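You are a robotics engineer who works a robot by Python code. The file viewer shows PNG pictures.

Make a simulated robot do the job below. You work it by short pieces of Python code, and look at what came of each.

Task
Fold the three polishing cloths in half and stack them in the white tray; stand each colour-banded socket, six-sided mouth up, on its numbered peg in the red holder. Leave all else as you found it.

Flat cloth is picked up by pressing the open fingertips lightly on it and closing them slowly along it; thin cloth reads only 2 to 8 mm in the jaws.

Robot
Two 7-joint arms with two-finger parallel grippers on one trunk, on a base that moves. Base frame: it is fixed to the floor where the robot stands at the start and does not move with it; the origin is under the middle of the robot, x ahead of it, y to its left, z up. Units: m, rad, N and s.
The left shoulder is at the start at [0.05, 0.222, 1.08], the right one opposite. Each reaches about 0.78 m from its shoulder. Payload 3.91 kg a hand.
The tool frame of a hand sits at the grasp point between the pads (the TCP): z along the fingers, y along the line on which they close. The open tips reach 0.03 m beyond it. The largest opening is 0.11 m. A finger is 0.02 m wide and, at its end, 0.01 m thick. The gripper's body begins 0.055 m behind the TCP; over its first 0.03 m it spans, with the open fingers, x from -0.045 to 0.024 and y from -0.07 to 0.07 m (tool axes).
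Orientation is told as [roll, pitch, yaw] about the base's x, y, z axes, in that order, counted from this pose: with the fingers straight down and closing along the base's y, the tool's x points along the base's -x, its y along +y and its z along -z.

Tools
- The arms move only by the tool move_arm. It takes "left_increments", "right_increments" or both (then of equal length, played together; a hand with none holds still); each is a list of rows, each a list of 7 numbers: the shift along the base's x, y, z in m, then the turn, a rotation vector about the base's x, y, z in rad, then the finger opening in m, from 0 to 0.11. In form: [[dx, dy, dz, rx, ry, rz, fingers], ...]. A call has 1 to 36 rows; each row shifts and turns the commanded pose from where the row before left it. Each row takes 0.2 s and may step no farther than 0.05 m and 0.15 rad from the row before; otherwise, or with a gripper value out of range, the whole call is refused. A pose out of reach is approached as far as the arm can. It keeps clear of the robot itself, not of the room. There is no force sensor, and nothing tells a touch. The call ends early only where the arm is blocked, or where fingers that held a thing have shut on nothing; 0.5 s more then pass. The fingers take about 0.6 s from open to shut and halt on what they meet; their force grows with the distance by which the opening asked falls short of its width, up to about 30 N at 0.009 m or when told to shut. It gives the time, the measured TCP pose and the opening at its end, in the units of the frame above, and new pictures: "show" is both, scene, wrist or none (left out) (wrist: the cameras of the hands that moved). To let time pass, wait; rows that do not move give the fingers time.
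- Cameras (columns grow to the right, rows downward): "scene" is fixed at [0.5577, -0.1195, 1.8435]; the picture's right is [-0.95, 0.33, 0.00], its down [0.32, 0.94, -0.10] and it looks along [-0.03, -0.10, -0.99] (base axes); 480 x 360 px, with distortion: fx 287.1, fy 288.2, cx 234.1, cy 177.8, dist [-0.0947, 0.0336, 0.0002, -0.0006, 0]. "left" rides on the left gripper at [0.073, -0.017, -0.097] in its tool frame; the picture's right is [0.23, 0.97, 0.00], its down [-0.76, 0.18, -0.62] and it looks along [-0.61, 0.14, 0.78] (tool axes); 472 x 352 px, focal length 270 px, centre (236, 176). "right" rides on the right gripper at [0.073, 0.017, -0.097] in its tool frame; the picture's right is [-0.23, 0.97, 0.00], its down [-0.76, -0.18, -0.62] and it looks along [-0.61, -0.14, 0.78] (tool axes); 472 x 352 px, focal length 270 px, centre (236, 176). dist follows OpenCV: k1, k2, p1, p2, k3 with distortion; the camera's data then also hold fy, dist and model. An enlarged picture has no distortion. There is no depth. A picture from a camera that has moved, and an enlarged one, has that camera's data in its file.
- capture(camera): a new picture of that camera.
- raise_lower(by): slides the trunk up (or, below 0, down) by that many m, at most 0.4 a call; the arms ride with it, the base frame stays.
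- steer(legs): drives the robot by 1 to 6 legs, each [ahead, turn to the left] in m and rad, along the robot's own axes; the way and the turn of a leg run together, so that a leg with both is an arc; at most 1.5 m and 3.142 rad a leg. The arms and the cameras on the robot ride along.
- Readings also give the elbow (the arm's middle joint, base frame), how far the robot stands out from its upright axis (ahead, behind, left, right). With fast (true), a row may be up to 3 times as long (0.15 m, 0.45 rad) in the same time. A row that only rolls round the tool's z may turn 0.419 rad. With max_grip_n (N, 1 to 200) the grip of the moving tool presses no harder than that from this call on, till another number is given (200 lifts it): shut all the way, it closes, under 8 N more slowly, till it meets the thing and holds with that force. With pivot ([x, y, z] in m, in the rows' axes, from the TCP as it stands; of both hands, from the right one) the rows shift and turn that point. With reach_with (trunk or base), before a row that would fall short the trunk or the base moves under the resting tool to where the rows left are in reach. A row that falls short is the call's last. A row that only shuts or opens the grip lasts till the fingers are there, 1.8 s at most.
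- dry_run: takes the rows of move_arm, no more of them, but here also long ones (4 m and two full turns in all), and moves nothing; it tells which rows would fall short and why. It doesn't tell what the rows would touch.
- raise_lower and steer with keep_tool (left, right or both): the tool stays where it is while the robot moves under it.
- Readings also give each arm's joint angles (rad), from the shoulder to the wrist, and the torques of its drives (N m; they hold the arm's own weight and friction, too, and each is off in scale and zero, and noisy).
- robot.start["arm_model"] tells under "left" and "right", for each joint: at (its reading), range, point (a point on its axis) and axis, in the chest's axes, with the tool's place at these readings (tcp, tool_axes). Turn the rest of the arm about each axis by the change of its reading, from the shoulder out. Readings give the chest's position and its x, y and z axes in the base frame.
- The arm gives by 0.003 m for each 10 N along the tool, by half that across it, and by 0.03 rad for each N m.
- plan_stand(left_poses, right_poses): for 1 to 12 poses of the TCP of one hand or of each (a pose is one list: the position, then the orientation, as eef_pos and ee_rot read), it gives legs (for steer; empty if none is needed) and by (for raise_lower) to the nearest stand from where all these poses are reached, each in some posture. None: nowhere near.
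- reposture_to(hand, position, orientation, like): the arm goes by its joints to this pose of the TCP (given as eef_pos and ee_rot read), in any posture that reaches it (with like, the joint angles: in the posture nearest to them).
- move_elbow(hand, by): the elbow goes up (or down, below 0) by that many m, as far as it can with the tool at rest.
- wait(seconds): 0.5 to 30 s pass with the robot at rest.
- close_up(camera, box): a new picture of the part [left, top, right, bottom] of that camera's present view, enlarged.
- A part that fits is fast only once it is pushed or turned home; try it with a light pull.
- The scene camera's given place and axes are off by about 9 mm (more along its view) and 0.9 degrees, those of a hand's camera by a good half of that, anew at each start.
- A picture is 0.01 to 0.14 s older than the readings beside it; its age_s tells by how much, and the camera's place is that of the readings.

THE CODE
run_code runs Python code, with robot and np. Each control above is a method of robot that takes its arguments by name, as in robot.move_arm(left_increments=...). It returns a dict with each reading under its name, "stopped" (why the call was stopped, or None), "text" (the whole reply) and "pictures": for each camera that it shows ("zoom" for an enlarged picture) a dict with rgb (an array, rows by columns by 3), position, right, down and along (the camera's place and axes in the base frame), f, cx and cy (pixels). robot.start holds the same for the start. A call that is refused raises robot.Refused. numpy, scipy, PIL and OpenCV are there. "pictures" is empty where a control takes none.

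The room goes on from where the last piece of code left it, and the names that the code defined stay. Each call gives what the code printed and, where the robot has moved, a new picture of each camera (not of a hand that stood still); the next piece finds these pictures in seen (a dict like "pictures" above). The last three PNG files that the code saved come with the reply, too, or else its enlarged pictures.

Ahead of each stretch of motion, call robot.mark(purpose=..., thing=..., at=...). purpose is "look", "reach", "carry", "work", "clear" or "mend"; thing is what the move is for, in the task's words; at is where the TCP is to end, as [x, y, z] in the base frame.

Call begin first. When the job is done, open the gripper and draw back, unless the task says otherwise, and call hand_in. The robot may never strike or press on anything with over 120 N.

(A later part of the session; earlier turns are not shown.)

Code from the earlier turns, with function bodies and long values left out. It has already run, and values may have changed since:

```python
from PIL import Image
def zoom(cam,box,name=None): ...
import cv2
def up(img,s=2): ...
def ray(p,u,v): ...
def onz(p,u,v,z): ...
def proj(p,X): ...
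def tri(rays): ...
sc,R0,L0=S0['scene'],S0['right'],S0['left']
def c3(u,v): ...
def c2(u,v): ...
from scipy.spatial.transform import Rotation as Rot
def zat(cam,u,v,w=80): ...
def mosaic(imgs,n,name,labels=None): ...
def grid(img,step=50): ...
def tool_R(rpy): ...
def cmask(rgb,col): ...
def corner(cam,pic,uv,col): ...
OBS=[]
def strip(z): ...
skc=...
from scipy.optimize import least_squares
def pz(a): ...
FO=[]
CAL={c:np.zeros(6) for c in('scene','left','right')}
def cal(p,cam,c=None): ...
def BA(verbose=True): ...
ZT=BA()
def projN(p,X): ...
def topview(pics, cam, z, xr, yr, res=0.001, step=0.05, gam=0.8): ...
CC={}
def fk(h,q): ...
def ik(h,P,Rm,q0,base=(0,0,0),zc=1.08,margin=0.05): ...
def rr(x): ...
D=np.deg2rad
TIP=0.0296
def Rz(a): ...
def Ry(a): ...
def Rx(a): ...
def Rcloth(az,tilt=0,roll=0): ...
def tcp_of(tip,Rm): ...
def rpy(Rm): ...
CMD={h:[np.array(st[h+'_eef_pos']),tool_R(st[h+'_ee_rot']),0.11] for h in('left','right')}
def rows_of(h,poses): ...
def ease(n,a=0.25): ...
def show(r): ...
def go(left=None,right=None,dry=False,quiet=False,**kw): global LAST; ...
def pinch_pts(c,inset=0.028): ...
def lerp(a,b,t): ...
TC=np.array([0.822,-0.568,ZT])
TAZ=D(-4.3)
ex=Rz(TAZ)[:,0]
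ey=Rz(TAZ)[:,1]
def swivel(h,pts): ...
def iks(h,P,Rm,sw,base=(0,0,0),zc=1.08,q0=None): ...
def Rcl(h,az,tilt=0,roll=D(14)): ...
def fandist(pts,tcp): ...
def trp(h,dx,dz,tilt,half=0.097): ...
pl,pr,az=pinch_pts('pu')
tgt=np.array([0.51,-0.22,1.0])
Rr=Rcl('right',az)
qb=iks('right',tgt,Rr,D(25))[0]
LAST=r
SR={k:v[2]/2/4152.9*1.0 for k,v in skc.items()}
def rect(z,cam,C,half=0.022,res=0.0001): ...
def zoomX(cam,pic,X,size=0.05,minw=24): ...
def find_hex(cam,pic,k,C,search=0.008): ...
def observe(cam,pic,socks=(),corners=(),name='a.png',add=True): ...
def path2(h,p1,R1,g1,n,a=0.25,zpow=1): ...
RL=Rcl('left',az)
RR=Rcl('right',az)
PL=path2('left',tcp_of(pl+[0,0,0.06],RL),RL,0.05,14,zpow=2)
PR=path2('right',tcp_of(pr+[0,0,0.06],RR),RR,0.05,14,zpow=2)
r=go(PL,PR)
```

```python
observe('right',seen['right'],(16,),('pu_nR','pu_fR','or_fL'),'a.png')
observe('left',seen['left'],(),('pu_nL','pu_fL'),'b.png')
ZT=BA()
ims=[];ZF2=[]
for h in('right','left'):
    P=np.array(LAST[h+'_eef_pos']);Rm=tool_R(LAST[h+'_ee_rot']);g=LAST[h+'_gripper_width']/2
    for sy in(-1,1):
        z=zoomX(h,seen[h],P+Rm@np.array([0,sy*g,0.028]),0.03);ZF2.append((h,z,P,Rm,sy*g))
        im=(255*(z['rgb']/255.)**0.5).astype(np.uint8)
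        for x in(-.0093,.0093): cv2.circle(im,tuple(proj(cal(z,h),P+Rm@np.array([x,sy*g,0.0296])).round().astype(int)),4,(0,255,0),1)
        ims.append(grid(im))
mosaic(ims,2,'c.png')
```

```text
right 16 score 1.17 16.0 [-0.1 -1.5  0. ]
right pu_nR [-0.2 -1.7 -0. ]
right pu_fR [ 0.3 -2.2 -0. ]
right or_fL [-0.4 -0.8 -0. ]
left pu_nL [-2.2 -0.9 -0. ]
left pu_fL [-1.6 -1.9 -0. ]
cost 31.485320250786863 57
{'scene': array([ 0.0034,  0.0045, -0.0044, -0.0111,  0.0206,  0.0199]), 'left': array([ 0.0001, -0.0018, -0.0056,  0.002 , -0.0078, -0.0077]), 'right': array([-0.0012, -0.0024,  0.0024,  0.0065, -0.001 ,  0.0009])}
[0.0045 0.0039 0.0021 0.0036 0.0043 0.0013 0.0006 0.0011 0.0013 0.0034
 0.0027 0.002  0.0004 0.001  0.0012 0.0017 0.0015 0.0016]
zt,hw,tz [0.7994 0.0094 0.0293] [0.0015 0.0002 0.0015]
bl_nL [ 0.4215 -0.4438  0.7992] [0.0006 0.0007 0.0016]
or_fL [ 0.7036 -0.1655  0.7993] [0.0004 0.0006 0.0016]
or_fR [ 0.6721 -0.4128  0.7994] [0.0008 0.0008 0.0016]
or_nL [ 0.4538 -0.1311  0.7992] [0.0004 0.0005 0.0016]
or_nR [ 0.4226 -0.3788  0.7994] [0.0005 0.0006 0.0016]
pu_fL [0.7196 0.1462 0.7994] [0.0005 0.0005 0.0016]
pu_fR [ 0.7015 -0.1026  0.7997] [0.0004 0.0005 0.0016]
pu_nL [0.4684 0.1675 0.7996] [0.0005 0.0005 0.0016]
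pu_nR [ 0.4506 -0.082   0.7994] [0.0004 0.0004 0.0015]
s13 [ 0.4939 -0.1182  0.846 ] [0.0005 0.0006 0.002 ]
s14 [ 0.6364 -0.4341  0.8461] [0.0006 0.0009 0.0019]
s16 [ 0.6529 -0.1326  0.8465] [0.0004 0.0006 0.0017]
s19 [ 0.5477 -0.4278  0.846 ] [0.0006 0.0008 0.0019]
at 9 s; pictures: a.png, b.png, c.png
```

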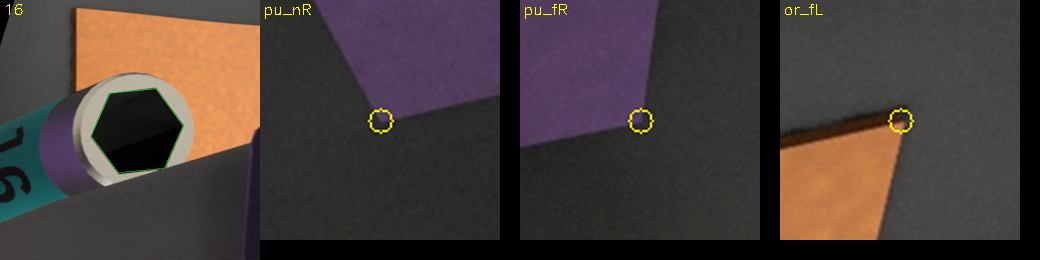

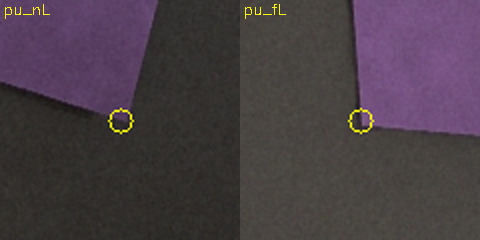

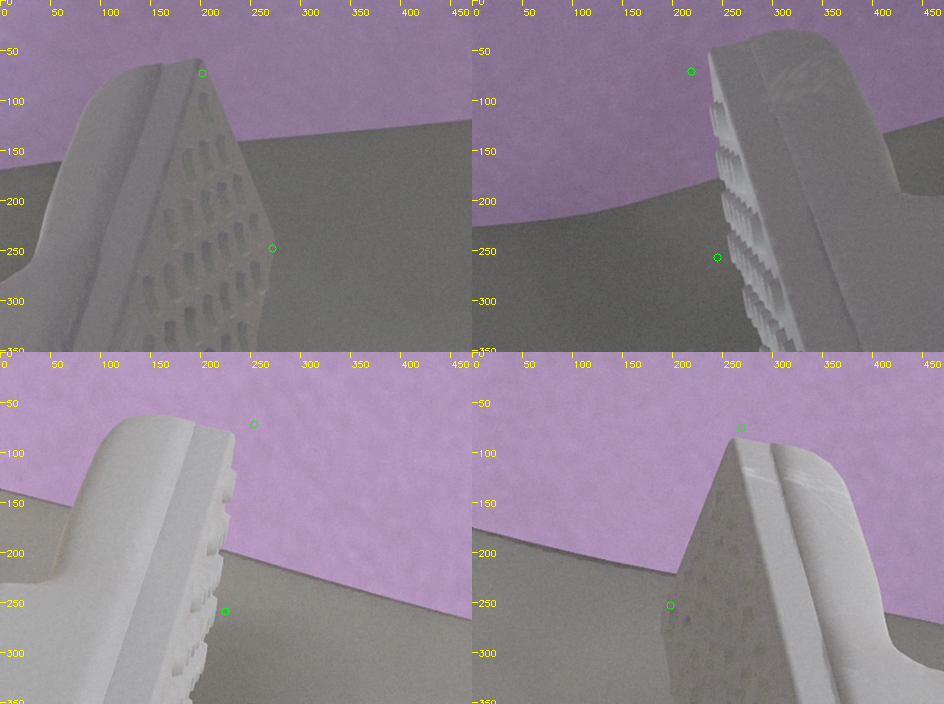

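```python
for (h,z,P,Rm,y),obs in zip(ZF2,[[(1,(200,58)),(-1,(275,238))],[(1,(237,49))],[(1,(235,83))],[(1,(262,86))]]):
    for sx,uv in obs: FO.append((h,strip(z),P,Rm,sx,y,np.array(uv,float)))
def pkey(cam,p): return (cam,)+tuple(np.round(p['position'],3))
XB={}
def BA(verbose=True,free_base=()):
    names=sorted({o[0] for o in OBS if sum(x[0]==o[0] for x in OBS)>1})
    X0=[tri([ray(cal(o[2],o[1]),*o[3]) for o in OBS if o[0]==n])[0] for n in names]
    keys=sorted({pkey(o[1],o[2]) for o in OBS if o[1]!='scene'});nk=len(keys);ki={k:i for i,k in enumerate(keys)}
    x0=np.r_[CAL['scene'],CAL['left'],CAL['right'],0.799,0.0095,0.029,0.0007,np.zeros(6*nk),np.ravel(X0)]
    pre=[]
    for n,cam,p,uv in OBS:
        if n in names:
            U,_,Vt=np.linalg.svd(np.c_[p['right'],p['down'],p['along']]);pre.append((names.index(n),('scene','left','right').index(cam),ki.get(pkey(cam,p),-1),np.array(p['position']),U@Vt,(uv-[p['cx'],p['cy']])/p['f']))
    I=np.array([a[0] for a in pre]);Ci=np.array([a[1] for a in pre]);Ki=np.array([a[2] for a in pre]);Pp=np.array([a[3] for a in pre]);Rp=np.array([a[4] for a in pre]);UV=np.array([a[5] for a in pre])
    isc=np.array([n[:2] in('or','bl','pu') for n in names])
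    def res(x):
        C=x[:18].reshape(3,6);zt,hw,tz,po=x[18:22];E=np.vstack([x[22:22+6*nk].reshape(-1,6),np.zeros(6)]);X=x[22+6*nk:].reshape(-1,3)
        r=[x[:3]/0.006,x[3:6]/0.011,x[6:9]/0.003,x[9:12]/0.006,x[12:15]/0.003,x[15:18]/0.006,[(hw-.01)/.001,(tz-.029)/.003,(po-.0007)/.0004],(E[:-1]/([.0005]*3+[.0015]*3)).ravel()]
        c=C[Ci]+E[Ki];v=np.einsum('nji,nj->ni',Rp,X[I]-Pp)-c[:,:3];v=Rot.from_rotvec(-c[:,3:]).apply(v)
        r.append(((v[:,:2]/v[:,2:]-UV)/np.where(Ci==0,0.0003,0.0012)[:,None]).ravel())
        r.append((X[isc,2]-zt)/0.0003)
        for h,p,P,Rm,sx,y,uv in FO:
            r.append((proj(cal(p,h,C[1 if h=='left' else 2]),P+Rm@np.array([sx*hw,y+np.sign(y)*po,tz]))-uv)/p['f']/0.003)
        return np.concatenate(r)
    s=least_squares(res,x0,x_scale=0.001,loss='soft_l1',f_scale=2);x=s.x
    sd=np.sqrt(np.diag(np.linalg.inv(s.jac.T@s.jac)))
    CAL.update({'scene':x[:6],'left':x[6:12],'right':x[12:18]})
    XB.update(dict(zip(names,x[22+6*nk:].reshape(-1,3))))
    print('cost',2*s.cost,len(s.fun)-len(x));print(CAL);print('zt,hw,tz,po',x[18:22],sd[18:22])
    if verbose:
        print(sd[:18])
        for n,d in zip(names,sd[22+6*nk:].reshape(-1,3)): print(n,XB[n],d)
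    return x[18]
ZT=BA()
```

```text
cost 73.04897322052796 67
{'scene': array([ 0.0016,  0.0046, -0.0063, -0.0105,  0.0227,  0.0203]), 'left': array([ 0.0005, -0.0021, -0.0075, -0.0015, -0.0082, -0.008 ]), 'right': array([-0.0014, -0.0015,  0.0009,  0.0059, -0.0013,  0.0006])}
zt,hw,tz,po [0.8011 0.0094 0.0289 0.0005] [0.0018 0.0002 0.0017 0.0002]
[0.004  0.0035 0.0026 0.0032 0.0039 0.0017 0.0007 0.0013 0.0016 0.0042
 0.0038 0.0021 0.0004 0.0011 0.0015 0.0023 0.0021 0.0018]
bl_nL [ 0.4211 -0.444   0.801 ] [0.0007 0.0009 0.0018]
or_fL [ 0.7033 -0.1657  0.801 ] [0.0006 0.0006 0.0019]
or_fR [ 0.6716 -0.413   0.8011] [0.0008 0.0009 0.0019]
or_nL [ 0.4536 -0.1313  0.8009] [0.0005 0.0005 0.0018]
or_nR [ 0.4222 -0.379   0.8011] [0.0006 0.0007 0.0018]
pu_fL [0.7195 0.146  0.8011] [0.0008 0.0007 0.0018]
pu_fR [ 0.7012 -0.1026  0.8013] [0.0006 0.0006 0.0019]
pu_nL [0.4683 0.1674 0.8012] [0.0007 0.0007 0.0018]
pu_nR [ 0.4502 -0.0821  0.8012] [0.0004 0.0005 0.0018]
s13 [ 0.4936 -0.1185  0.8477] [0.0005 0.0005 0.002 ]
s14 [ 0.6359 -0.4342  0.8479] [0.0008 0.0009 0.002 ]
s16 [ 0.6526 -0.1328  0.848 ] [0.0005 0.0006 0.0019]
s19 [ 0.5473 -0.4279  0.8479] [0.0007 0.0008 0.0019]
at 9 s; pictures: none, as the robot has not moved
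```

```python
ZT=0.800
def updCC():
    zs=np.mean([XB[n][2] for n in XB if n[0]=='s']);zc=np.mean([XB[n][2] for n in XB if n[:2] in('or','bl','pu')])
    for n,cam,p,uv in OBS:
        if cam=='scene' and n[0]!='p' or cam=='scene' and n[:2]=='pu': CC[n]=XB[n].copy() if n in XB else onz(cal(p,cam),*uv,zs if n[0]=='s' else zc)
updCC()
pl,pr,az=pinch_pts('pu');RL=Rcl('left',az);RR=Rcl('right',az)
ZP_=0.7978
gl=tcp_of(np.r_[pl[:2],ZP_+0.0023],RL);gr=tcp_of(np.r_[pr[:2],ZP_],RR);print(gl,gr)
def down(h,p,Rm,g,fr=(0.15,0.42,0.68,0.84,0.93,0.975,1.0)):
    p0,R0_,g0=CMD[h];rv=Rot.from_matrix(Rm@R0_.T).as_rotvec()
    return [(np.r_[lerp(p0,p,min(1,t*1.3))[:2],lerp(p0,p,t)[2]],Rot.from_rotvec(rv*min(1,1.3*t)).as_matrix()@R0_,g) for t in fr]
r=go(down('left',gl,RL,0.05),down('right',gr,RR,0.05))
```

```text
[0.5924 0.1359 0.8288] [ 0.5777 -0.0645  0.8274]
left pos [0.5927, 0.1355, 0.8329] err mm [ 0.3 -0.4  4.1] rot err [ 0.001 -0.002  0.002] grip 0.049 elbow [0.334, 0.3, 1.036]
   q [1.408, 0.332, -1.454, 0.833, -1.504, 1.415, -1.171] tau [12.52, -1.63, 3.74, 1.12, -0.1, -0.12, 0.04]
right pos [0.5774, -0.0646, 0.8308] err mm [-0.3 -0.1  3.4] rot err [-0.    -0.002 -0.002] grip 0.0483 elbow [0.348, -0.224, 1.092]
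   q [1.637, 0.065, -2.035, 0.806, -1.194, 1.293, -0.824] tau [14.27, 0.01, 2.7, -2.17, -0.11, -0.07, -0.1]
clock 10.6 stopped None base [-0.0008, -0.0002, 0.003] chest [-0.0011, -0.0, 1.0807]
at 11 s; pictures: scene, right, left
```

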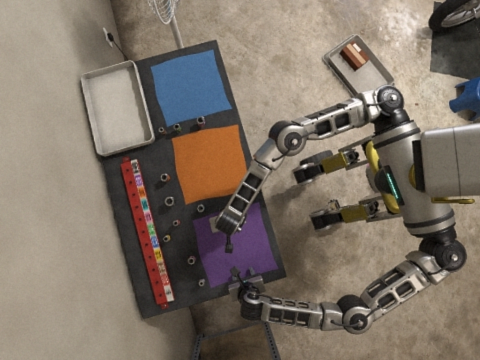

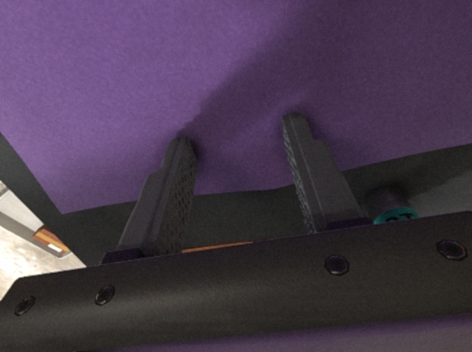

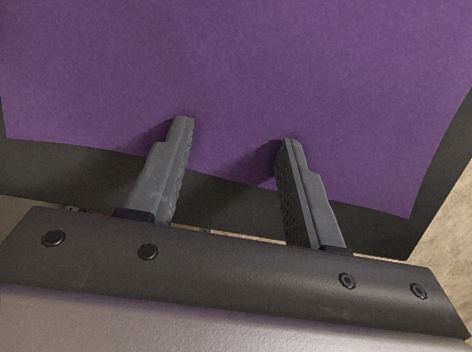

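```python
robot.mark(purpose='work',thing='purple polishing cloth',at=[float(a) for a in gl])
gs=[0.045,0.04,0.035,0.03,0.025,0.02,0.015,0.008,0.0]
r=go([(gl,RL,g) for g in gs],[(gr,RR,g) for g in gs])
zoom('scene',[180,190,300,300],'a.png');
```

```text
left pos [0.5925, 0.1352, 0.8329] err mm [ 0.1 -0.7  4.1] rot err [-0.004 -0.006 -0.002] grip 0.0027 elbow [0.334, 0.302, 1.036]
   q [1.405, 0.337, -1.452, 0.841, -1.503, 1.41, -1.171] tau [12.31, -0.8, 3.46, 1.24, -0.3, 0.07, 0.02]
right pos [0.5776, -0.0642, 0.8308] err mm [-0.1  0.3  3.4] rot err [-0.001 -0.007 -0.004] grip 0.0027 elbow [0.348, -0.224, 1.092]
   q [1.641, 0.066, -2.035, 0.813, -1.197, 1.288, -0.817] tau [13.24, 0.13, 2.38, -1.61, -0.04, -0.04, -0.01]
clock 19.0 stopped None base [-0.0008, -0.0002, 0.003] chest [-0.001, -0.0001, 1.0805]
at 19 s; pictures: scene, right, left, a.png
```

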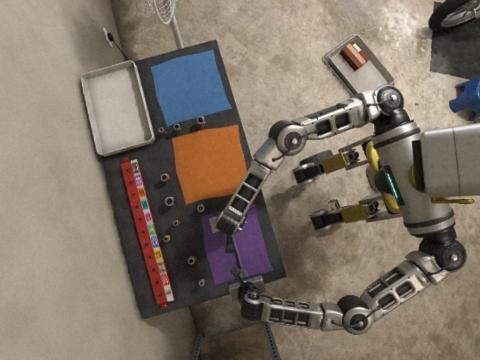

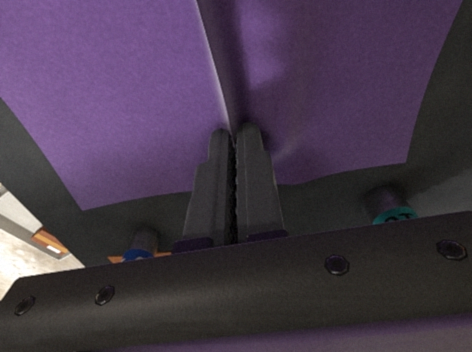

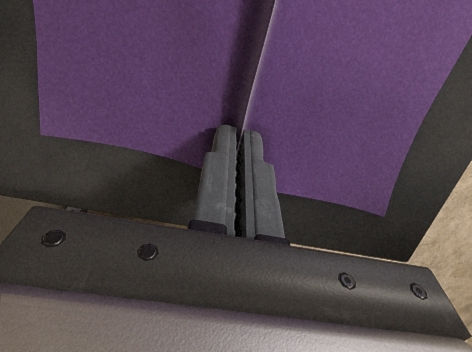

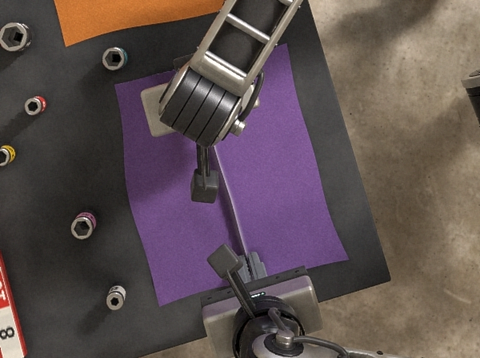

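```python
def corners_now(col,pics,guess):
    out={}
    for cam,names in pics.items():
        pic=seen[cam] if cam in seen else robot.capture(camera=cam)['pictures'][cam]
        for n in names:
            z,c,im=corner(cam,pic,proj(cal(pic,cam),guess[n]),col);out[n]=onz(cal(z,cam),*c,0.801)
    return out
def chk(c,az,pl,pr):
    e=Rz(az)[:,0];g={c+'_'+a+b:CC[c+'_'+a+b]+e*(0.021 if a=='n' else -0.021) for a in'nf' for b in'LR'}
    o=corners_now(c,{'left':[c+'_nL',c+'_fL'],'right':[c+'_nR',c+'_fR']},g)
    for n in o: print(n,'moved',np.round(1000*Rz(az).T@(o[n]-CC[n]),1),'from pinch',np.round(1000*Rz(az).T@(o[n]-(pl if n[-1]=='L' else pr)),1))
chk('pu',az,pl,pr)
```

```text
code6:18: RuntimeWarning: Mean of empty slice.
  dirn=q-near.mean(0);dirn/=np.linalg.norm(dirn)
numpy/_core/_methods.py:136: RuntimeWarning: invalid value encountered in divide
  ret = um.true_divide(
Traceback (most recent call last):
  File "code24", line 13, in <module>
    chk('pu',az,pl,pr)
    ~~~^^^^^^^^^^^^^^^
  File "code24", line 11, in chk
    o=corners_now(c,{'left':[c+'_nL',c+'_fL'],'right':[c+'_nR',c+'_fR']},g)
  File "code24", line 7, in corners_now
    z,c,im=corner(cam,pic,proj(cal(pic,cam),guess[n]),col);out[n]=onz(cal(z,cam),*c,0.801)
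           ~~~~~~^^^^^^^^^^^^^^^^^^^^^^^^^^^^^^^^^^^^^^^^^
  File "code6", line 19, in corner
    c=near[np.argmax(near@dirn)].astype(float)
           ~~~~~~~~~^^^^^^^^^^^
ValueError: attempt to get argmax of an empty sequence
at 19 s; pictures: 101_zoom.png, 102_zoom.png
```

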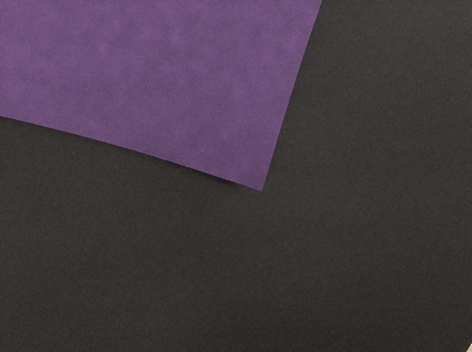

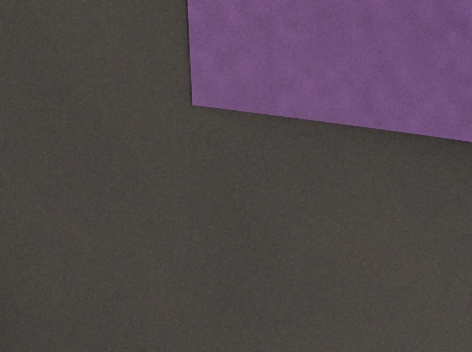

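```python
for cam,n,uv in(('left','pu_fL',(40.5,135)),('left','pu_nL',(386,215)),('right','pu_nR',(81,210)),('right','pu_fR',(407,162))):
    o=onz(cal(seen[cam],cam),*uv,0.801)
    print(n,'moved',np.round(1000*Rz(az).T@(o-CC[n]),1),'from pinch',np.round(1000*Rz(az).T@(o-(pl if n[-1]=='L' else pr)),1))
Image.fromarray(topview([zoom('scene',[180,190,300,300])],'scene',0.801,(0.42,0.78),(-0.15,0.22),res=0.0005,step=0.02)).save('a.png')
```

```text
pu_fL moved [-17.6  -6.5  -0.1] from pinch [108.5  20.   -0.2]
pu_nL moved [16.6 -0.4 -0.2] from pinch [-109.5   29.1   -0.2]
pu_nR moved [15.9  1.7 -0.2] from pinch [-110.   -25.2   -0.2]
pu_fR moved [-34.1  -5.8  -0.3] from pinch [ 91.8 -34.9  -0.2]
at 19 s; pictures: a.png
```

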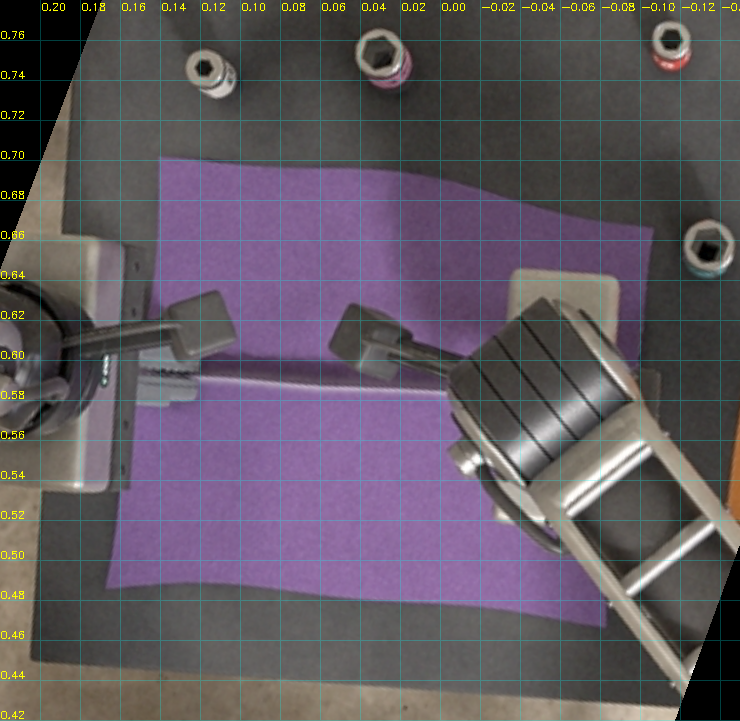

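```python
def shiftpath(h,offs,g=None):
    p0,R0_,g0=CMD[h];return [(p0+np.array(o),R0_,g0 if g is None else g) for o in offs]
zs=[0.006,0.016,0.03,0.048,0.068,0.088,0.108,0.128,0.148,0.166,0.18,0.19,0.197,0.202,0.205,0.205,0.205]
xs=[0]*9+[-0.005,-0.015,-0.03,-0.048,-0.066,-0.082,-0.094,-0.10]
offs=[(x,0,z) for x,z in zip(xs,zs)]
robot.mark(purpose='work',thing='purple polishing cloth',at=[float(a) for a in gl+offs[-1]])
r=go(shiftpath('left',offs),shiftpath('right',offs))
zoom('scene',[180,170,320,300],'a.png');
```

```text
left pos [0.4927, 0.1357, 1.0341] err mm [ 0.3 -0.2  0.3] rot err [0.001 0.002 0.003] grip 0.0027 elbow [0.303, 0.374, 1.123]
   q [1.723, 0.599, -1.34, 1.428, -1.312, 1.726, -0.742] tau [13.06, -0.72, 8.28, 0.18, -0.06, 0.01, 0.0]
right pos [0.4784, -0.0644, 1.0323] err mm [ 0.7  0.1 -0.1] rot err [ 0.002 -0.005 -0.005] grip 0.0024 elbow [0.299, -0.291, 1.229]
   q [2.136, 0.297, -1.944, 1.379, -1.009, 1.506, -0.531] tau [13.57, 1.58, 4.69, -2.55, -0.05, 0.35, -0.06]
clock 22.9 stopped None base [-0.0008, -0.0002, 0.003] chest [0.0001, -0.0, 1.0799]
at 24 s; pictures: scene, right, left, a.png
```

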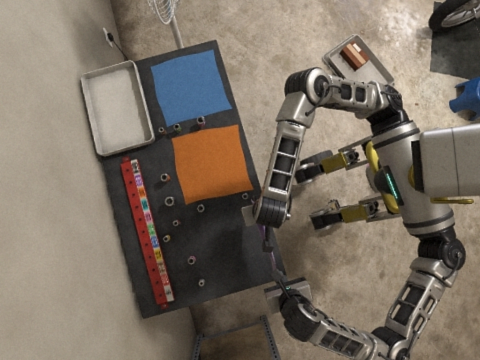

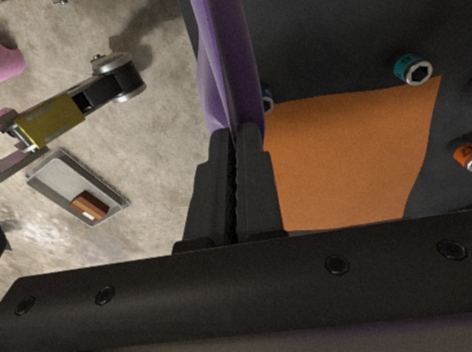

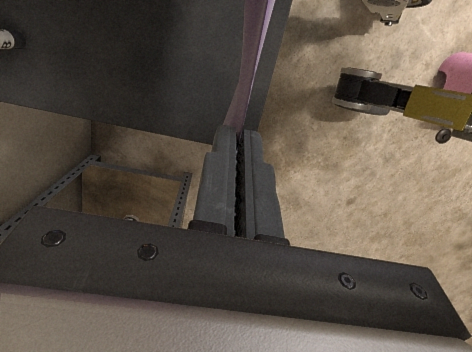

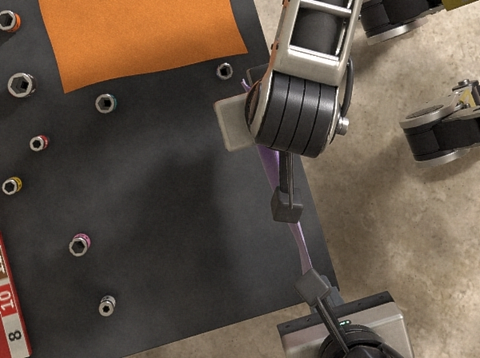

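```python
za=zoom('left',[330,0,472,150]);zb2=zoom('right',[0,10,160,230])
mosaic([za['rgb'],zb2['rgb']],2,'a.png')
print(tri([ray(cal(seen['left'],'left'),440,72),ray(cal(seen['right'],'right'),22,60)]))
print(onz(cal(seen['left'],'left'),437,72,0.0),onz(cal(seen['right'],'right'),24,60,0.0),onz(cal(sc,'scene'),367,165,0.0))
Image.fromarray(np.hstack([topview([seen['left']],'left',0.0,(-0.8,0.8),(-0.6,0.9),res=0.0025,step=0.1),topview([seen['right']],'right',0.0,(-0.8,0.8),(-1.2,0.3),res=0.0025,step=0.1)])).save('b.png')
def simdrive(legs,b=(0,0,0)):
    b=np.array(b,float);out=[]
    for a,t in legs:
        for i in range(30):
            h=b[2]+t/60;b=b+[a/30*np.cos(h),a/30*np.sin(h),t/30];out.append(b.copy())
    return np.array(out)
def legs_for(phi,tx,ty,th):
    A=np.array([[np.cos(phi),np.sin(th)-np.sin(phi)],[np.sin(phi),np.cos(phi)-np.cos(th)]]);d,rr_=np.linalg.solve(A,[tx,ty])
    return [[0,phi],[d,0],[rr_*(th-phi),th-phi]]
qr=LAST['right_joint angles'];p_,_,pts,_=fk('right',qr);ql=LAST['left_joint angles'];p2,_,pts2,_=fk('left',ql)
for phi in(-50,-55,-60,-70):
    L=legs_for(D(phi),0.235,-0.275,D(-16));B=simdrive(L);m=9;tb=-9
    for b in B:
        T=lambda X:X@Rz(b[2]).T+[b[0],b[1],1.08]
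        m=min(m,fandist(T(pts),T(p_)),fandist(T(pts2),T(p2)))
        X=T(np.array([0.06,0.155,0]));tb=max(tb,X[0]-(0.435+0.075*X[1]))
    print(phi,np.round(L,3).tolist(),'fan',round(m,3),'hip to table',round(-tb,3))
```

```text
(array([-1.634 , -0.0516, -1.5819]), [np.float64(0.012313904117938673), np.float64(0.012313904117938812)])
[-0.3768  0.0305  0.    ] [-0.3867 -0.0218  0.    ] [-0.4017 -0.0316  0.    ]
-50 [[0.0, -0.873], [0.351, 0.0], [0.011, 0.593]] fan 0.103 hip to table 0.036
-55 [[0.0, -0.96], [0.262, 0.0], [0.106, 0.681]] fan 0.165 hip to table 0.089
-60 [[0.0, -1.047], [0.192, 0.0], [0.181, 0.768]] fan 0.191 hip to table 0.089
-70 [[0.0, -1.222], [0.09, 0.0], [0.29, 0.942]] fan 0.211 hip to table 0.089
at 24 s; pictures: a.png, b.png
```

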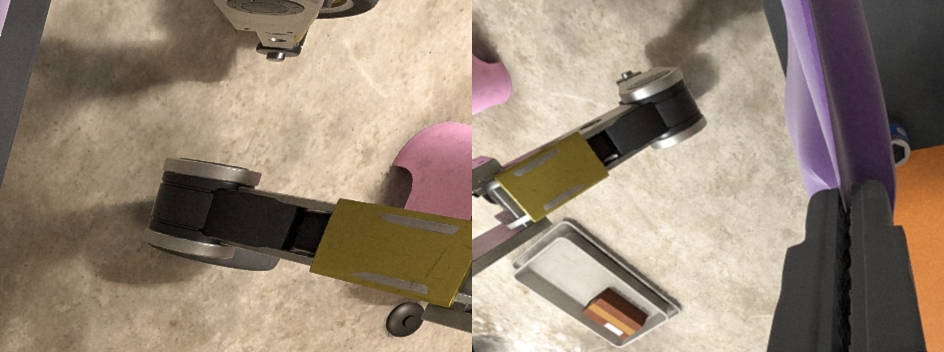

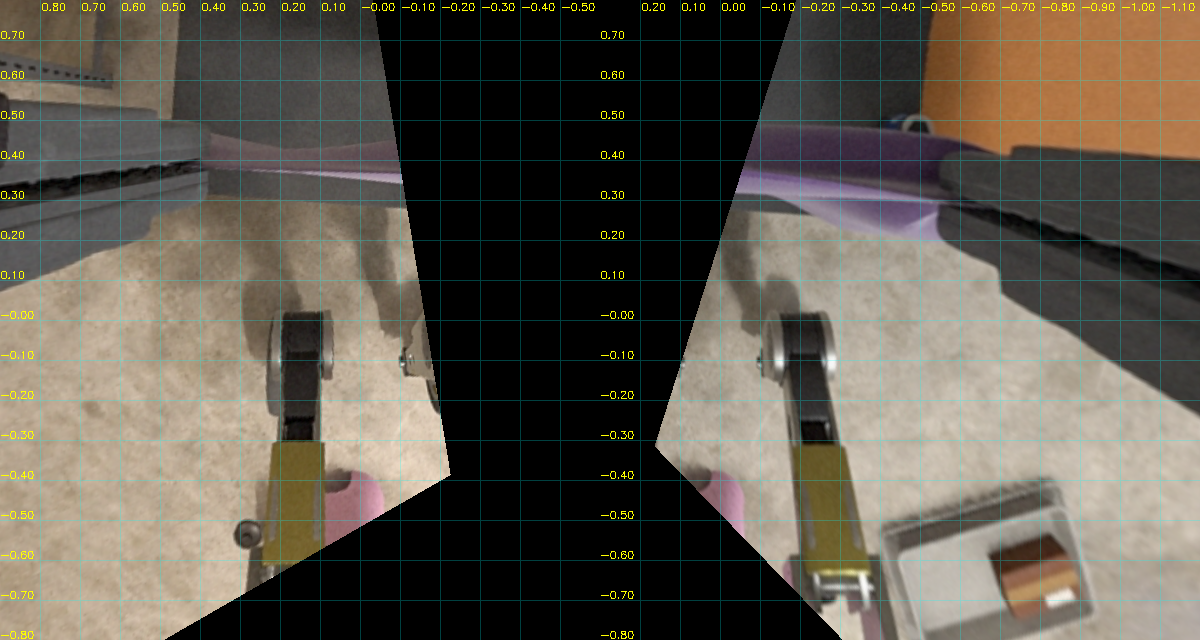

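```python
b0=LAST['robot x, y, heading'];phi=D(-58)
def mk(x): return [[0.04,phi-b0[2]],[x[0],0.0],[x[1],D(-16)-phi]]
s=least_squares(lambda x:simdrive(mk(x),b0)[-1][:2]-[0.235,-0.275],[0.2,0.15]);legs=[[float(a),float(t)] for a,t in mk(s.x)];print(legs)
def resync(r,b_old):
    b=r['robot x, y, heading'];Rd=Rz(b[2]-b_old[2])
    for h in CMD:
        p=Rd@(CMD[h][0]-[b_old[0],b_old[1],0])+[b[0],b[1],0]
        CMD[h]=[p,Rd@CMD[h][1],CMD[h][2]]
robot.mark(purpose='carry',thing='purple polishing cloth',at=[float(a) for a in trp('left',-0.04,0.015,15)[0]])
r=robot.steer(legs=legs);resync(r,b0);LAST=r;show(r);print(r['text'])
```

```text
[[0.04, -1.015290966156711], [0.23145230115308357, 0.0], [0.10195771527989295, 0.7330382858376185]]
left pos [0.7413, -0.297, 1.0335] err mm [ 1.9  0.9 -0.3] rot err [0.002 0.001 0.006] grip 0.0027 elbow [0.631, -0.013, 1.123]
   q [1.723, 0.597, -1.339, 1.426, -1.312, 1.726, -0.744] tau [13.91, -1.48, 8.23, 0.22, 0.0, -0.14, 0.1]
right pos [0.6675, -0.4833, 1.0321] err mm [ 2.7  1.2 -0.3] rot err [0.    0.    0.007] grip 0.0024 elbow [0.429, -0.646, 1.229]
   q [2.135, 0.295, -1.941, 1.377, -1.009, 1.511, -0.538] tau [14.07, 1.04, 4.85, -3.03, -0.09, 0.15, -0.07]
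clock 30.5 stopped None base [0.2281, -0.2786, -0.304] chest [0.2305, -0.2796, 1.0799]
clock: 30.5
left_eef_pos: [0.7413, -0.297, 1.0335]
left_ee_rot: [0.002, 0.243, 1.197]
left_gripper_width: 0.0027
left_joint angles: [1.723, 0.597, -1.339, 1.426, -1.312, 1.726, -0.744]
left_joint torques: [13.91, -1.48, 8.23, 0.22, 0.0, -0.14, 0.1]
left_elbow: [0.631, -0.013, 1.123]
right_eef_pos: [0.6675, -0.4833, 1.0321]
right_ee_rot: [0.0, 0.0, -1.944]
right_gripper_width: 0.0024
right_joint angles: [2.135, 0.295, -1.941, 1.377, -1.009, 1.511, -0.538]
right_joint torques: [14.07, 1.04, 4.85, -3.03, -0.09, 0.15, -0.07]
right_elbow: [0.429, -0.646, 1.229]
trunk travel left (down, up): [-0.322, 0.161]
robot x, y, heading: [0.2281, -0.2786, -0.304]
stands out: [0.55, 0.29, 0.44, 0.36]
chest position: [0.2305, -0.2796, 1.0799]
chest axes: [[0.9546, -0.2979, 0.0], [0.2979, 0.9546, 0.0], [0.0, -0.0001, 1.0]]
at 31 s; pictures: scene, right, left
```

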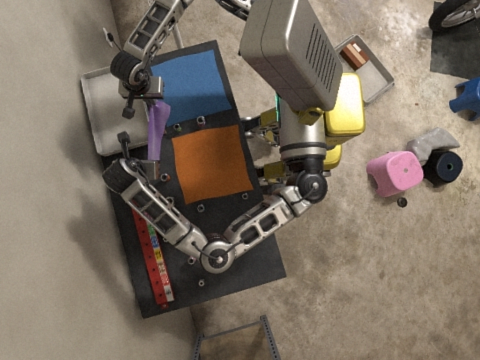

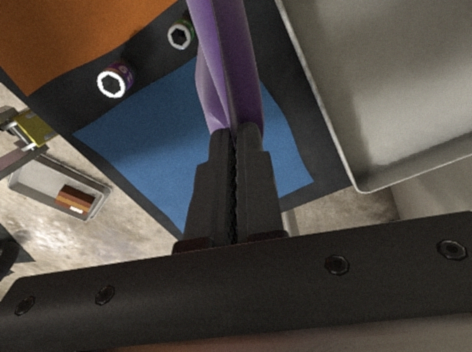

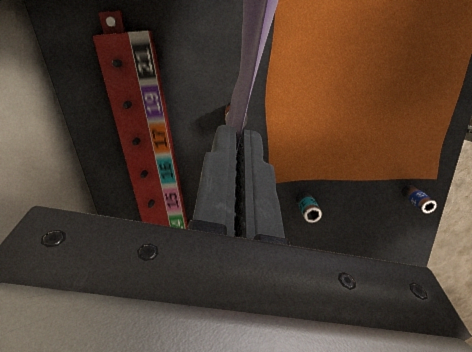

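```python
def chest(r):
    A=np.array(r['chest axes']);return np.array([r['chest position'][0],r['chest position'][1],np.arctan2(A[0][1],A[0][0])])
print(chest(LAST))
# put the commanded poses right by the chest's reading
for h,g_ in(('left',gl),('right',gr)):
    c=chest(LAST);p=Rz(c[2])@(g_+offs[-1]-[0.0001,0,0])+[c[0],c[1],0];CMD[h]=[p,Rz(c[2])@(RL if h=='left' else RR),0.0]
show(LAST)
n1=observe('right',seen['right'],(19,14),('bl_nL','bl_fR','or_nR'),'a.png',add=False)
n2=observe('left',seen['left'],(16,13),('or_nL',),'b.png',add=False)
Image.fromarray(np.hstack([topview([seen['right']],'right',0.802,(0.68,1.0),(-0.82,-0.42),res=0.0006,step=0.02),topview([seen['right']],'right',0.842,(0.68,1.0),(-0.82,-0.42),res=0.0006,step=0.02)])).save('c.png')
```

```text
[ 0.2305 -0.2796 -0.3025]
left pos [0.7413, -0.297, 1.0335] err mm [ 0.4 -0.5 -0.3] rot err [0.002 0.001 0.001] grip 0.0027 elbow [0.631, -0.013, 1.123]
   q [1.723, 0.597, -1.339, 1.426, -1.312, 1.726, -0.744] tau [13.91, -1.48, 8.23, 0.22, 0.0, -0.14, 0.1]
right pos [0.6675, -0.4833, 1.0321] err mm [ 0.3  0.1 -0.3] rot err [0.    0.    0.002] grip 0.0024 elbow [0.429, -0.646, 1.229]
   q [2.135, 0.295, -1.941, 1.377, -1.009, 1.511, -0.538] tau [14.07, 1.04, 4.85, -3.03, -0.09, 0.15, -0.07]
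clock 30.5 stopped None base [0.2281, -0.2786, -0.304] chest [0.2305, -0.2796, 1.0799]
right 19 score 1.19 19.0 [-0.1 -0.1  0. ]
right 14 score 1.15 14.4 [-0.2 -0.   0. ]
right bl_nL [-1.2 -0.1 -1. ]
right bl_fR [ 0.7 -0.8 -1.1]
right or_nR [-1.6  0.2 -1.1]
left 16 score 1.20 16.4 [-1.   0.2  0. ]
left 13 score 1.22 13.4 [-1.5  0.8  0. ]
left or_nL [-2.8  1.4 -0.9]
at 31 s; pictures: a.png, b.png, c.png
```

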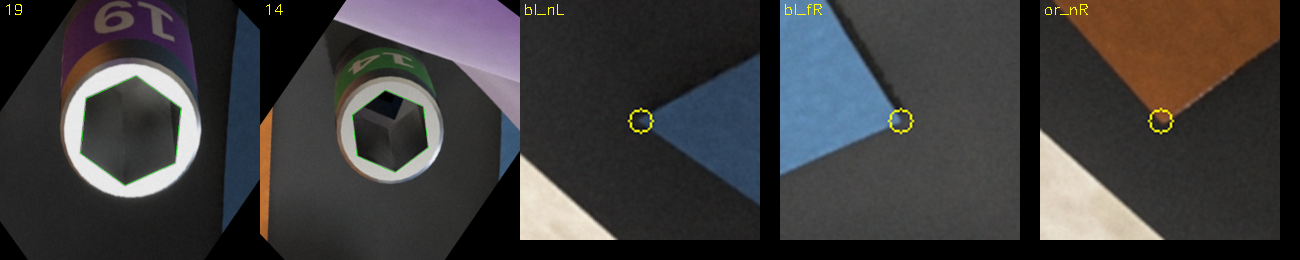

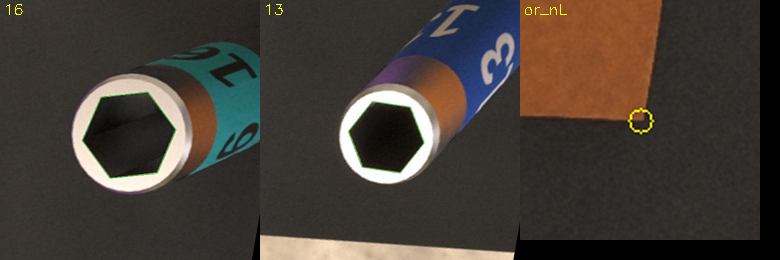

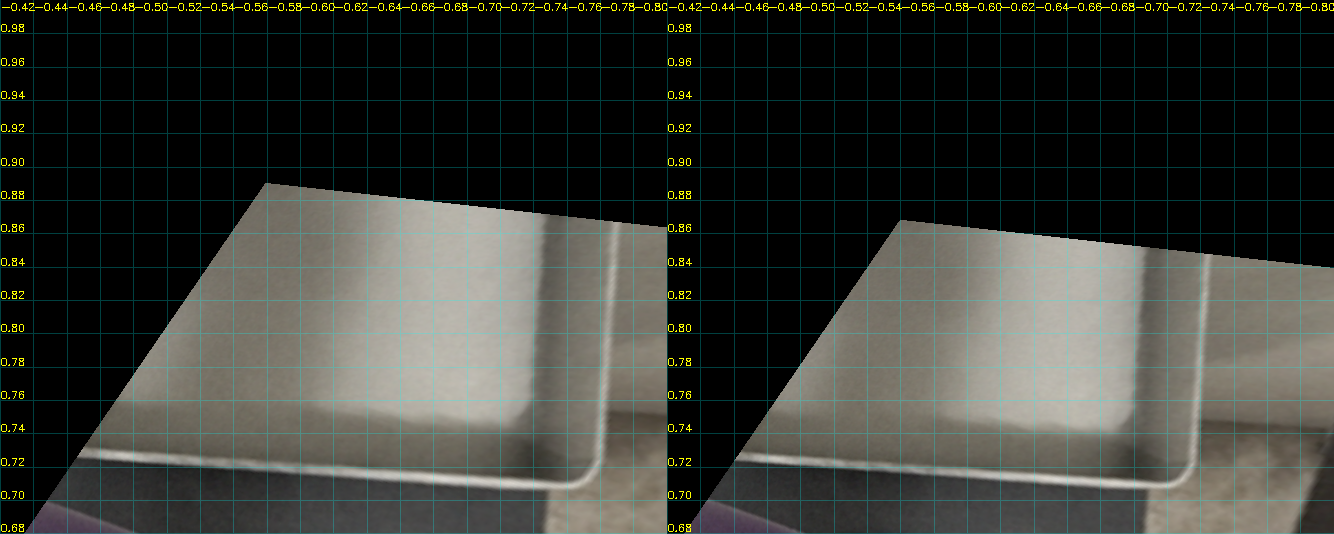

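```python
OBS.extend(n1+n2)
from scipy.interpolate import PchipInterpolator
def tipof(h): return CMD[h][0]+TIP*CMD[h][1][:,2]
def pair_state():
    a,b=tipof('left'),tipof('right');m=(a+b)/2;e=a-b;az_=np.arctan2(-e[0],e[1])
    return m,az_,Rz(az_).T@(a-m)
def pair_poses(states,off,g=0.0):
    L=[];R_=[]
    for i,(x,y,z,az_,tl) in enumerate(states):
        gi=g[i] if np.ndim(g) else g
        for h,sg,out in(('left',1,L),('right',-1,R_)):
            Rm=Rcl(h,az_,tl);out.append((tcp_of(np.array([x,y,z])+sg*Rz(az_)@off,Rm),Rm,float(gi)))
    return L,R_
def spline(keys,ns):
    t=np.r_[0,np.cumsum(ns)];K=np.array(keys,float)
    f=PchipInterpolator(np.r_[-1,t,t[-1]+1],np.vstack([K[0],K,K[-1]]),axis=0)
    return f(np.arange(1,t[-1]+1))
def tk(dx,z,tilt,dy=0): return np.r_[(TC+dx*ex+dy*ey)[:2],z,TAZ,D(tilt)]
ZF=0.803
m,a0,off=pair_state();print(m,np.rad2deg(a0),off)
keys=[np.r_[m,a0,0],tk(0.02,0.995,22,0.025),tk(0.072,ZF+0.135,36),tk(0.075,ZF+0.106,37),tk(0.05,ZF+0.094,34),tk(-0.02,ZF+0.03,20),tk(-0.042,ZF+0.011,15)]
S=spline(keys,[9,4,3,2,6,3]);PL,PR=pair_poses(S,off)
print(np.abs(np.array(rows_of('left',PL))).max(0))
r=go(PL,PR,dry=True)
```

```text
[ 0.7028 -0.3933  1.0039] -21.519234086156953 [-0.      0.0969  0.0011]
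[0.0147 0.022  0.0193 0.0119 0.0774 0.0499 0.    ]
every row is in reach
at 31 s; pictures: scene
```

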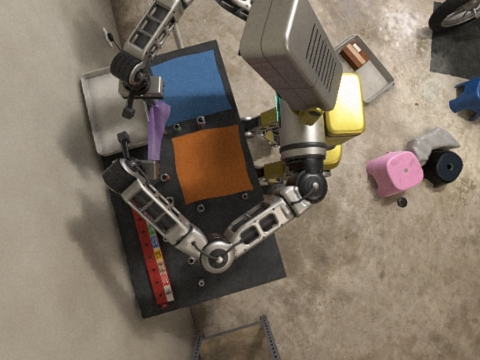

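```python
S1=spline(keys[:3],[9,5]);PL,PR=pair_poses(S1,off)
r=go(PL,PR)
zoom('scene',[60,40,200,170],'a.png');
```

```text
left pos [0.8852, -0.4691, 0.9629] err mm [ 0.4 -0.7  0.5] rot err [0.001 0.005 0.002] grip 0.0024 elbow [0.629, -0.171, 1.1]
   q [1.641, 0.068, -1.585, 0.846, -1.922, 1.077, -0.545] tau [16.27, -0.72, 6.16, 0.03, -0.65, -0.42, 0.08]
right pos [0.8698, -0.6683, 0.9605] err mm [ 0.6  0.4 -0.3] rot err [0.002 0.001 0.005] grip 0.0024 elbow [0.47, -0.651, 1.119]
   q [1.726, 0.269, -1.887, 0.634, -1.335, 0.911, -1.443] tau [17.93, 0.47, 3.47, -1.76, -0.18, -0.5, -0.06]
clock 34.0 stopped None base [0.2282, -0.2787, -0.304] chest [0.2306, -0.2796, 1.0799]
at 35 s; pictures: scene, right, left, a.png
```

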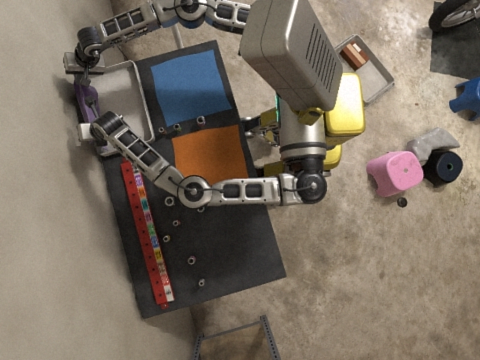

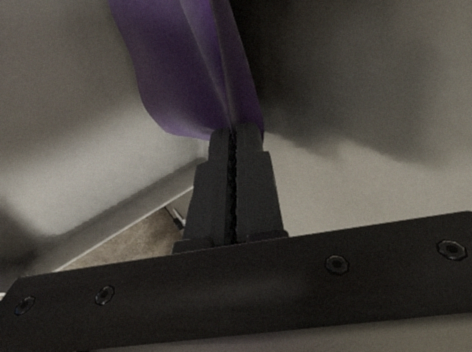

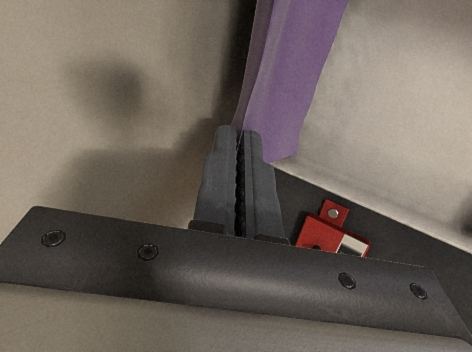

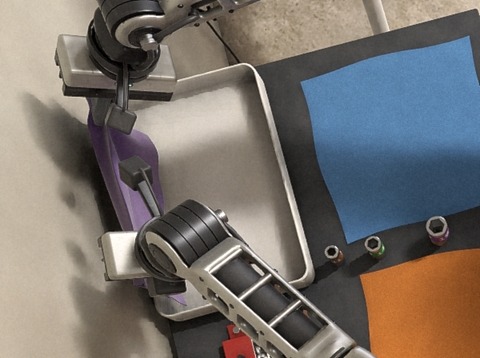

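```python
def bright(z,g=0.6): return (255*(z['rgb']/255.)**g).astype(np.uint8)
za=zoom('left',[200,60,360,180]);zb2=zoom('right',[110,40,280,168]);zc=zoom('scene',[85,110,145,160])
mosaic([grid(bright(za)),grid(bright(zb2)),grid(bright(zc))],2,'a.png')
for h,z in(('left',za),('right',zb2),('scene',zc)):
    print(h,[np.round(proj(cal(z,h),TC+dx*ex+(0.125 if h!='right' else -0.125)*ey+[0,0,0.032])) for dx in(0.07,0.085,0.10)])
```

```text
left [array([279., 281.]), array([237., 264.]), array([197., 248.])]
right [array([175., 262.]), array([215., 241.]), array([253., 222.])]
scene [array([190., 283.]), array([161., 291.]), array([133., 299.])]
at 35 s; pictures: a.png
```

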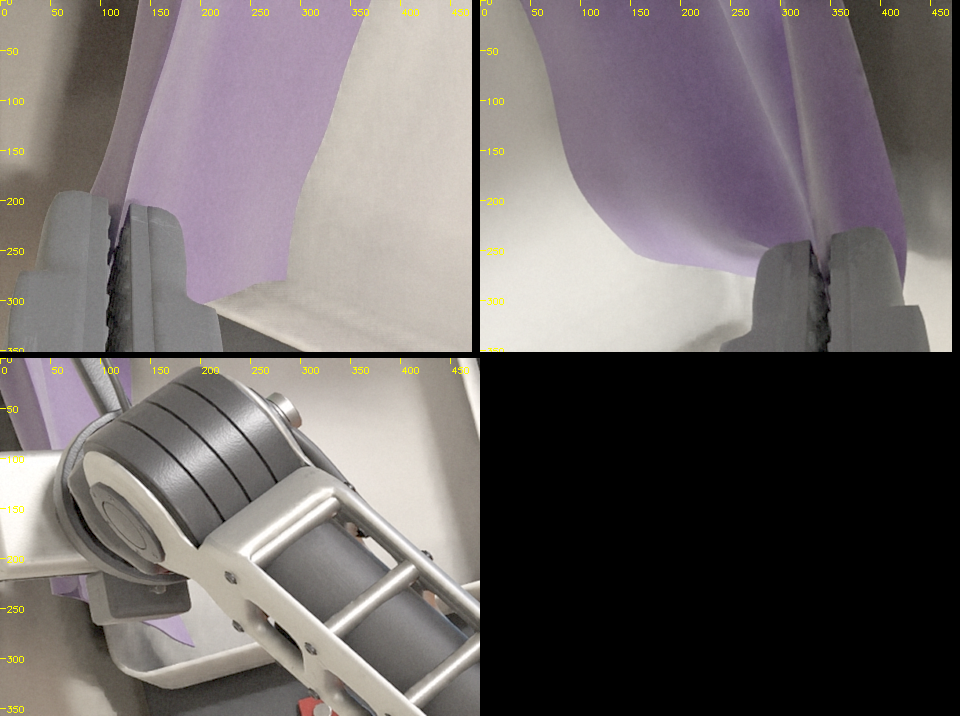

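```python
k2=[keys[2],tk(0.08,ZF+0.106,38),tk(0.055,ZF+0.094,34),tk(-0.018,ZF+0.03,20),tk(-0.042,ZF+0.011,15)]
S2=spline(k2,[3,2,6,3]);PL,PR=pair_poses(S2,off)
r=go(PL,PR)
zoom('scene',[60,40,200,170],'a.png');
```

```text
left pos [0.7808, -0.4611, 0.8425] err mm [ 0.3 -0.5 -0.4] rot err [0.004 0.002 0.001] grip 0.0024 elbow [0.635, -0.144, 1.046]
   q [1.463, 0.161, -1.595, 1.129, -1.81, 1.171, -0.363] tau [15.01, -1.25, 7.51, 1.36, -0.46, -0.22, 0.08]
right pos [0.7656, -0.6602, 0.8412] err mm [ 0.4  0.7 -0.2] rot err [-0.004 -0.003  0.002] grip 0.0024 elbow [0.442, -0.695, 1.106]
   q [1.703, 0.442, -2.068, 1.038, -1.321, 1.009, -1.25] tau [16.41, 0.09, 4.66, -2.24, -0.02, -0.08, -0.09]
clock 37.8 stopped None base [0.2282, -0.2787, -0.304] chest [0.2306, -0.2796, 1.0792]
at 38 s; pictures: scene, right, left, a.png
```

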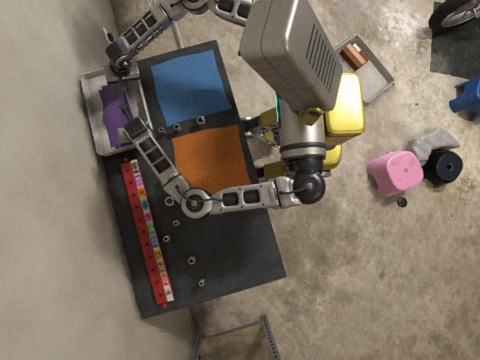

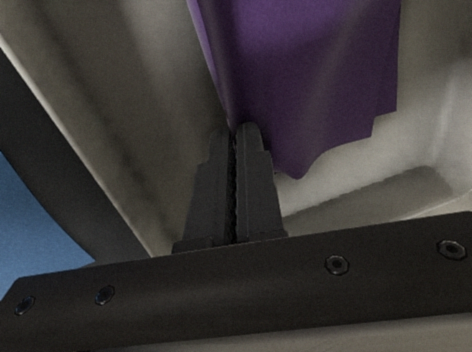

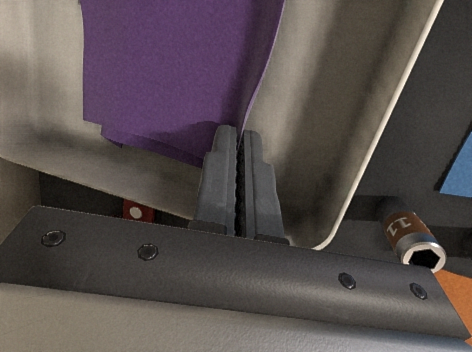

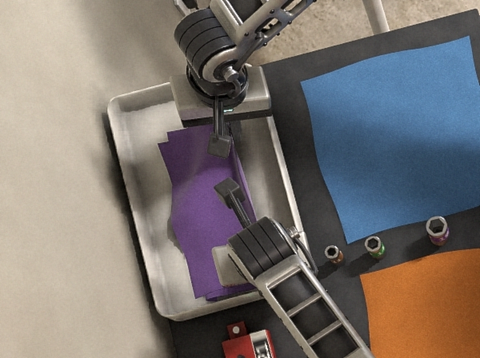

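```python
za=zoom('right',[160,0,420,200]);zb2=zoom('left',[60,0,320,200]);zc=zoom('scene',[85,70,150,160])
mosaic([bright(za),bright(zb2)],2,'a.png')
Image.fromarray(topview([zc],'scene',0.806,(0.70,0.96),(-0.76,-0.38),res=0.0004,step=0.02,gam=0.6)).save('b.png')
```

```text
at 38 s; pictures: a.png, b.png
```

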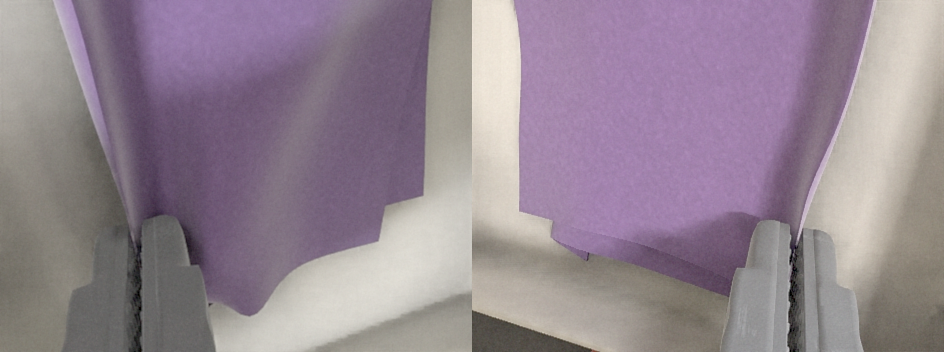

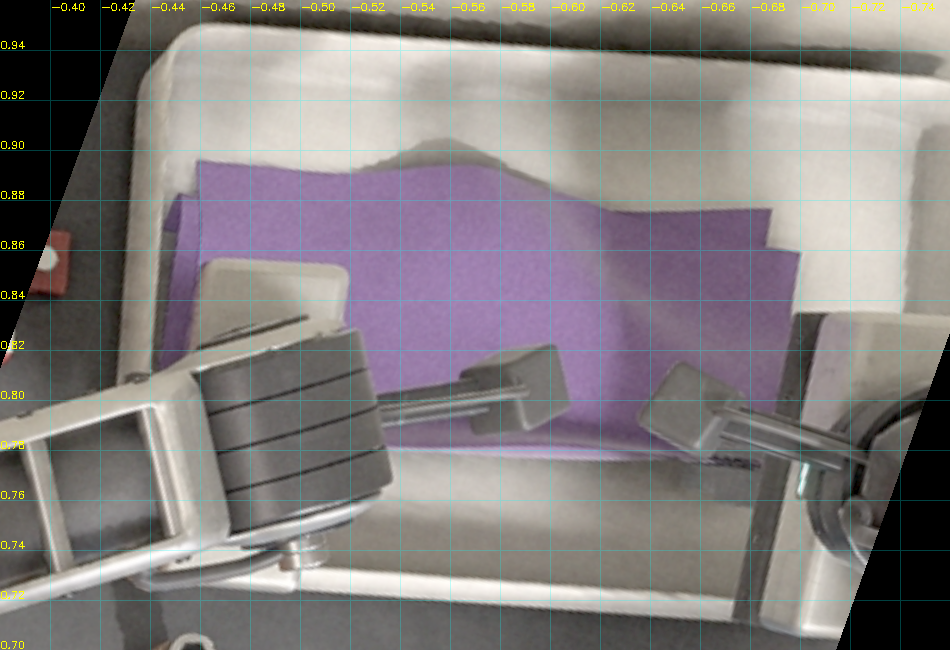

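```python
S3=spline([k2[-1],tk(-0.064,ZF+0.009,12)],[5]);PL,PR=pair_poses(S3,off)
r=go(PL,PR,quiet=True)
def traylook(name='b.png',z=0.806):
    zc=zoom('scene',[80,62,158,160])
    Image.fromarray(topview([zc],'scene',z,(0.69,0.96),(-0.77,-0.38),res=0.0004,step=0.02,gam=0.6)).save(name);return zc
za=zoom('right',[160,0,420,200]);zb2=zoom('left',[60,0,320,200])
mosaic([bright(za),bright(zb2)],2,'a.png');traylook();
```

```text
at 39 s; pictures: scene, right, left, a.png, b.png
```

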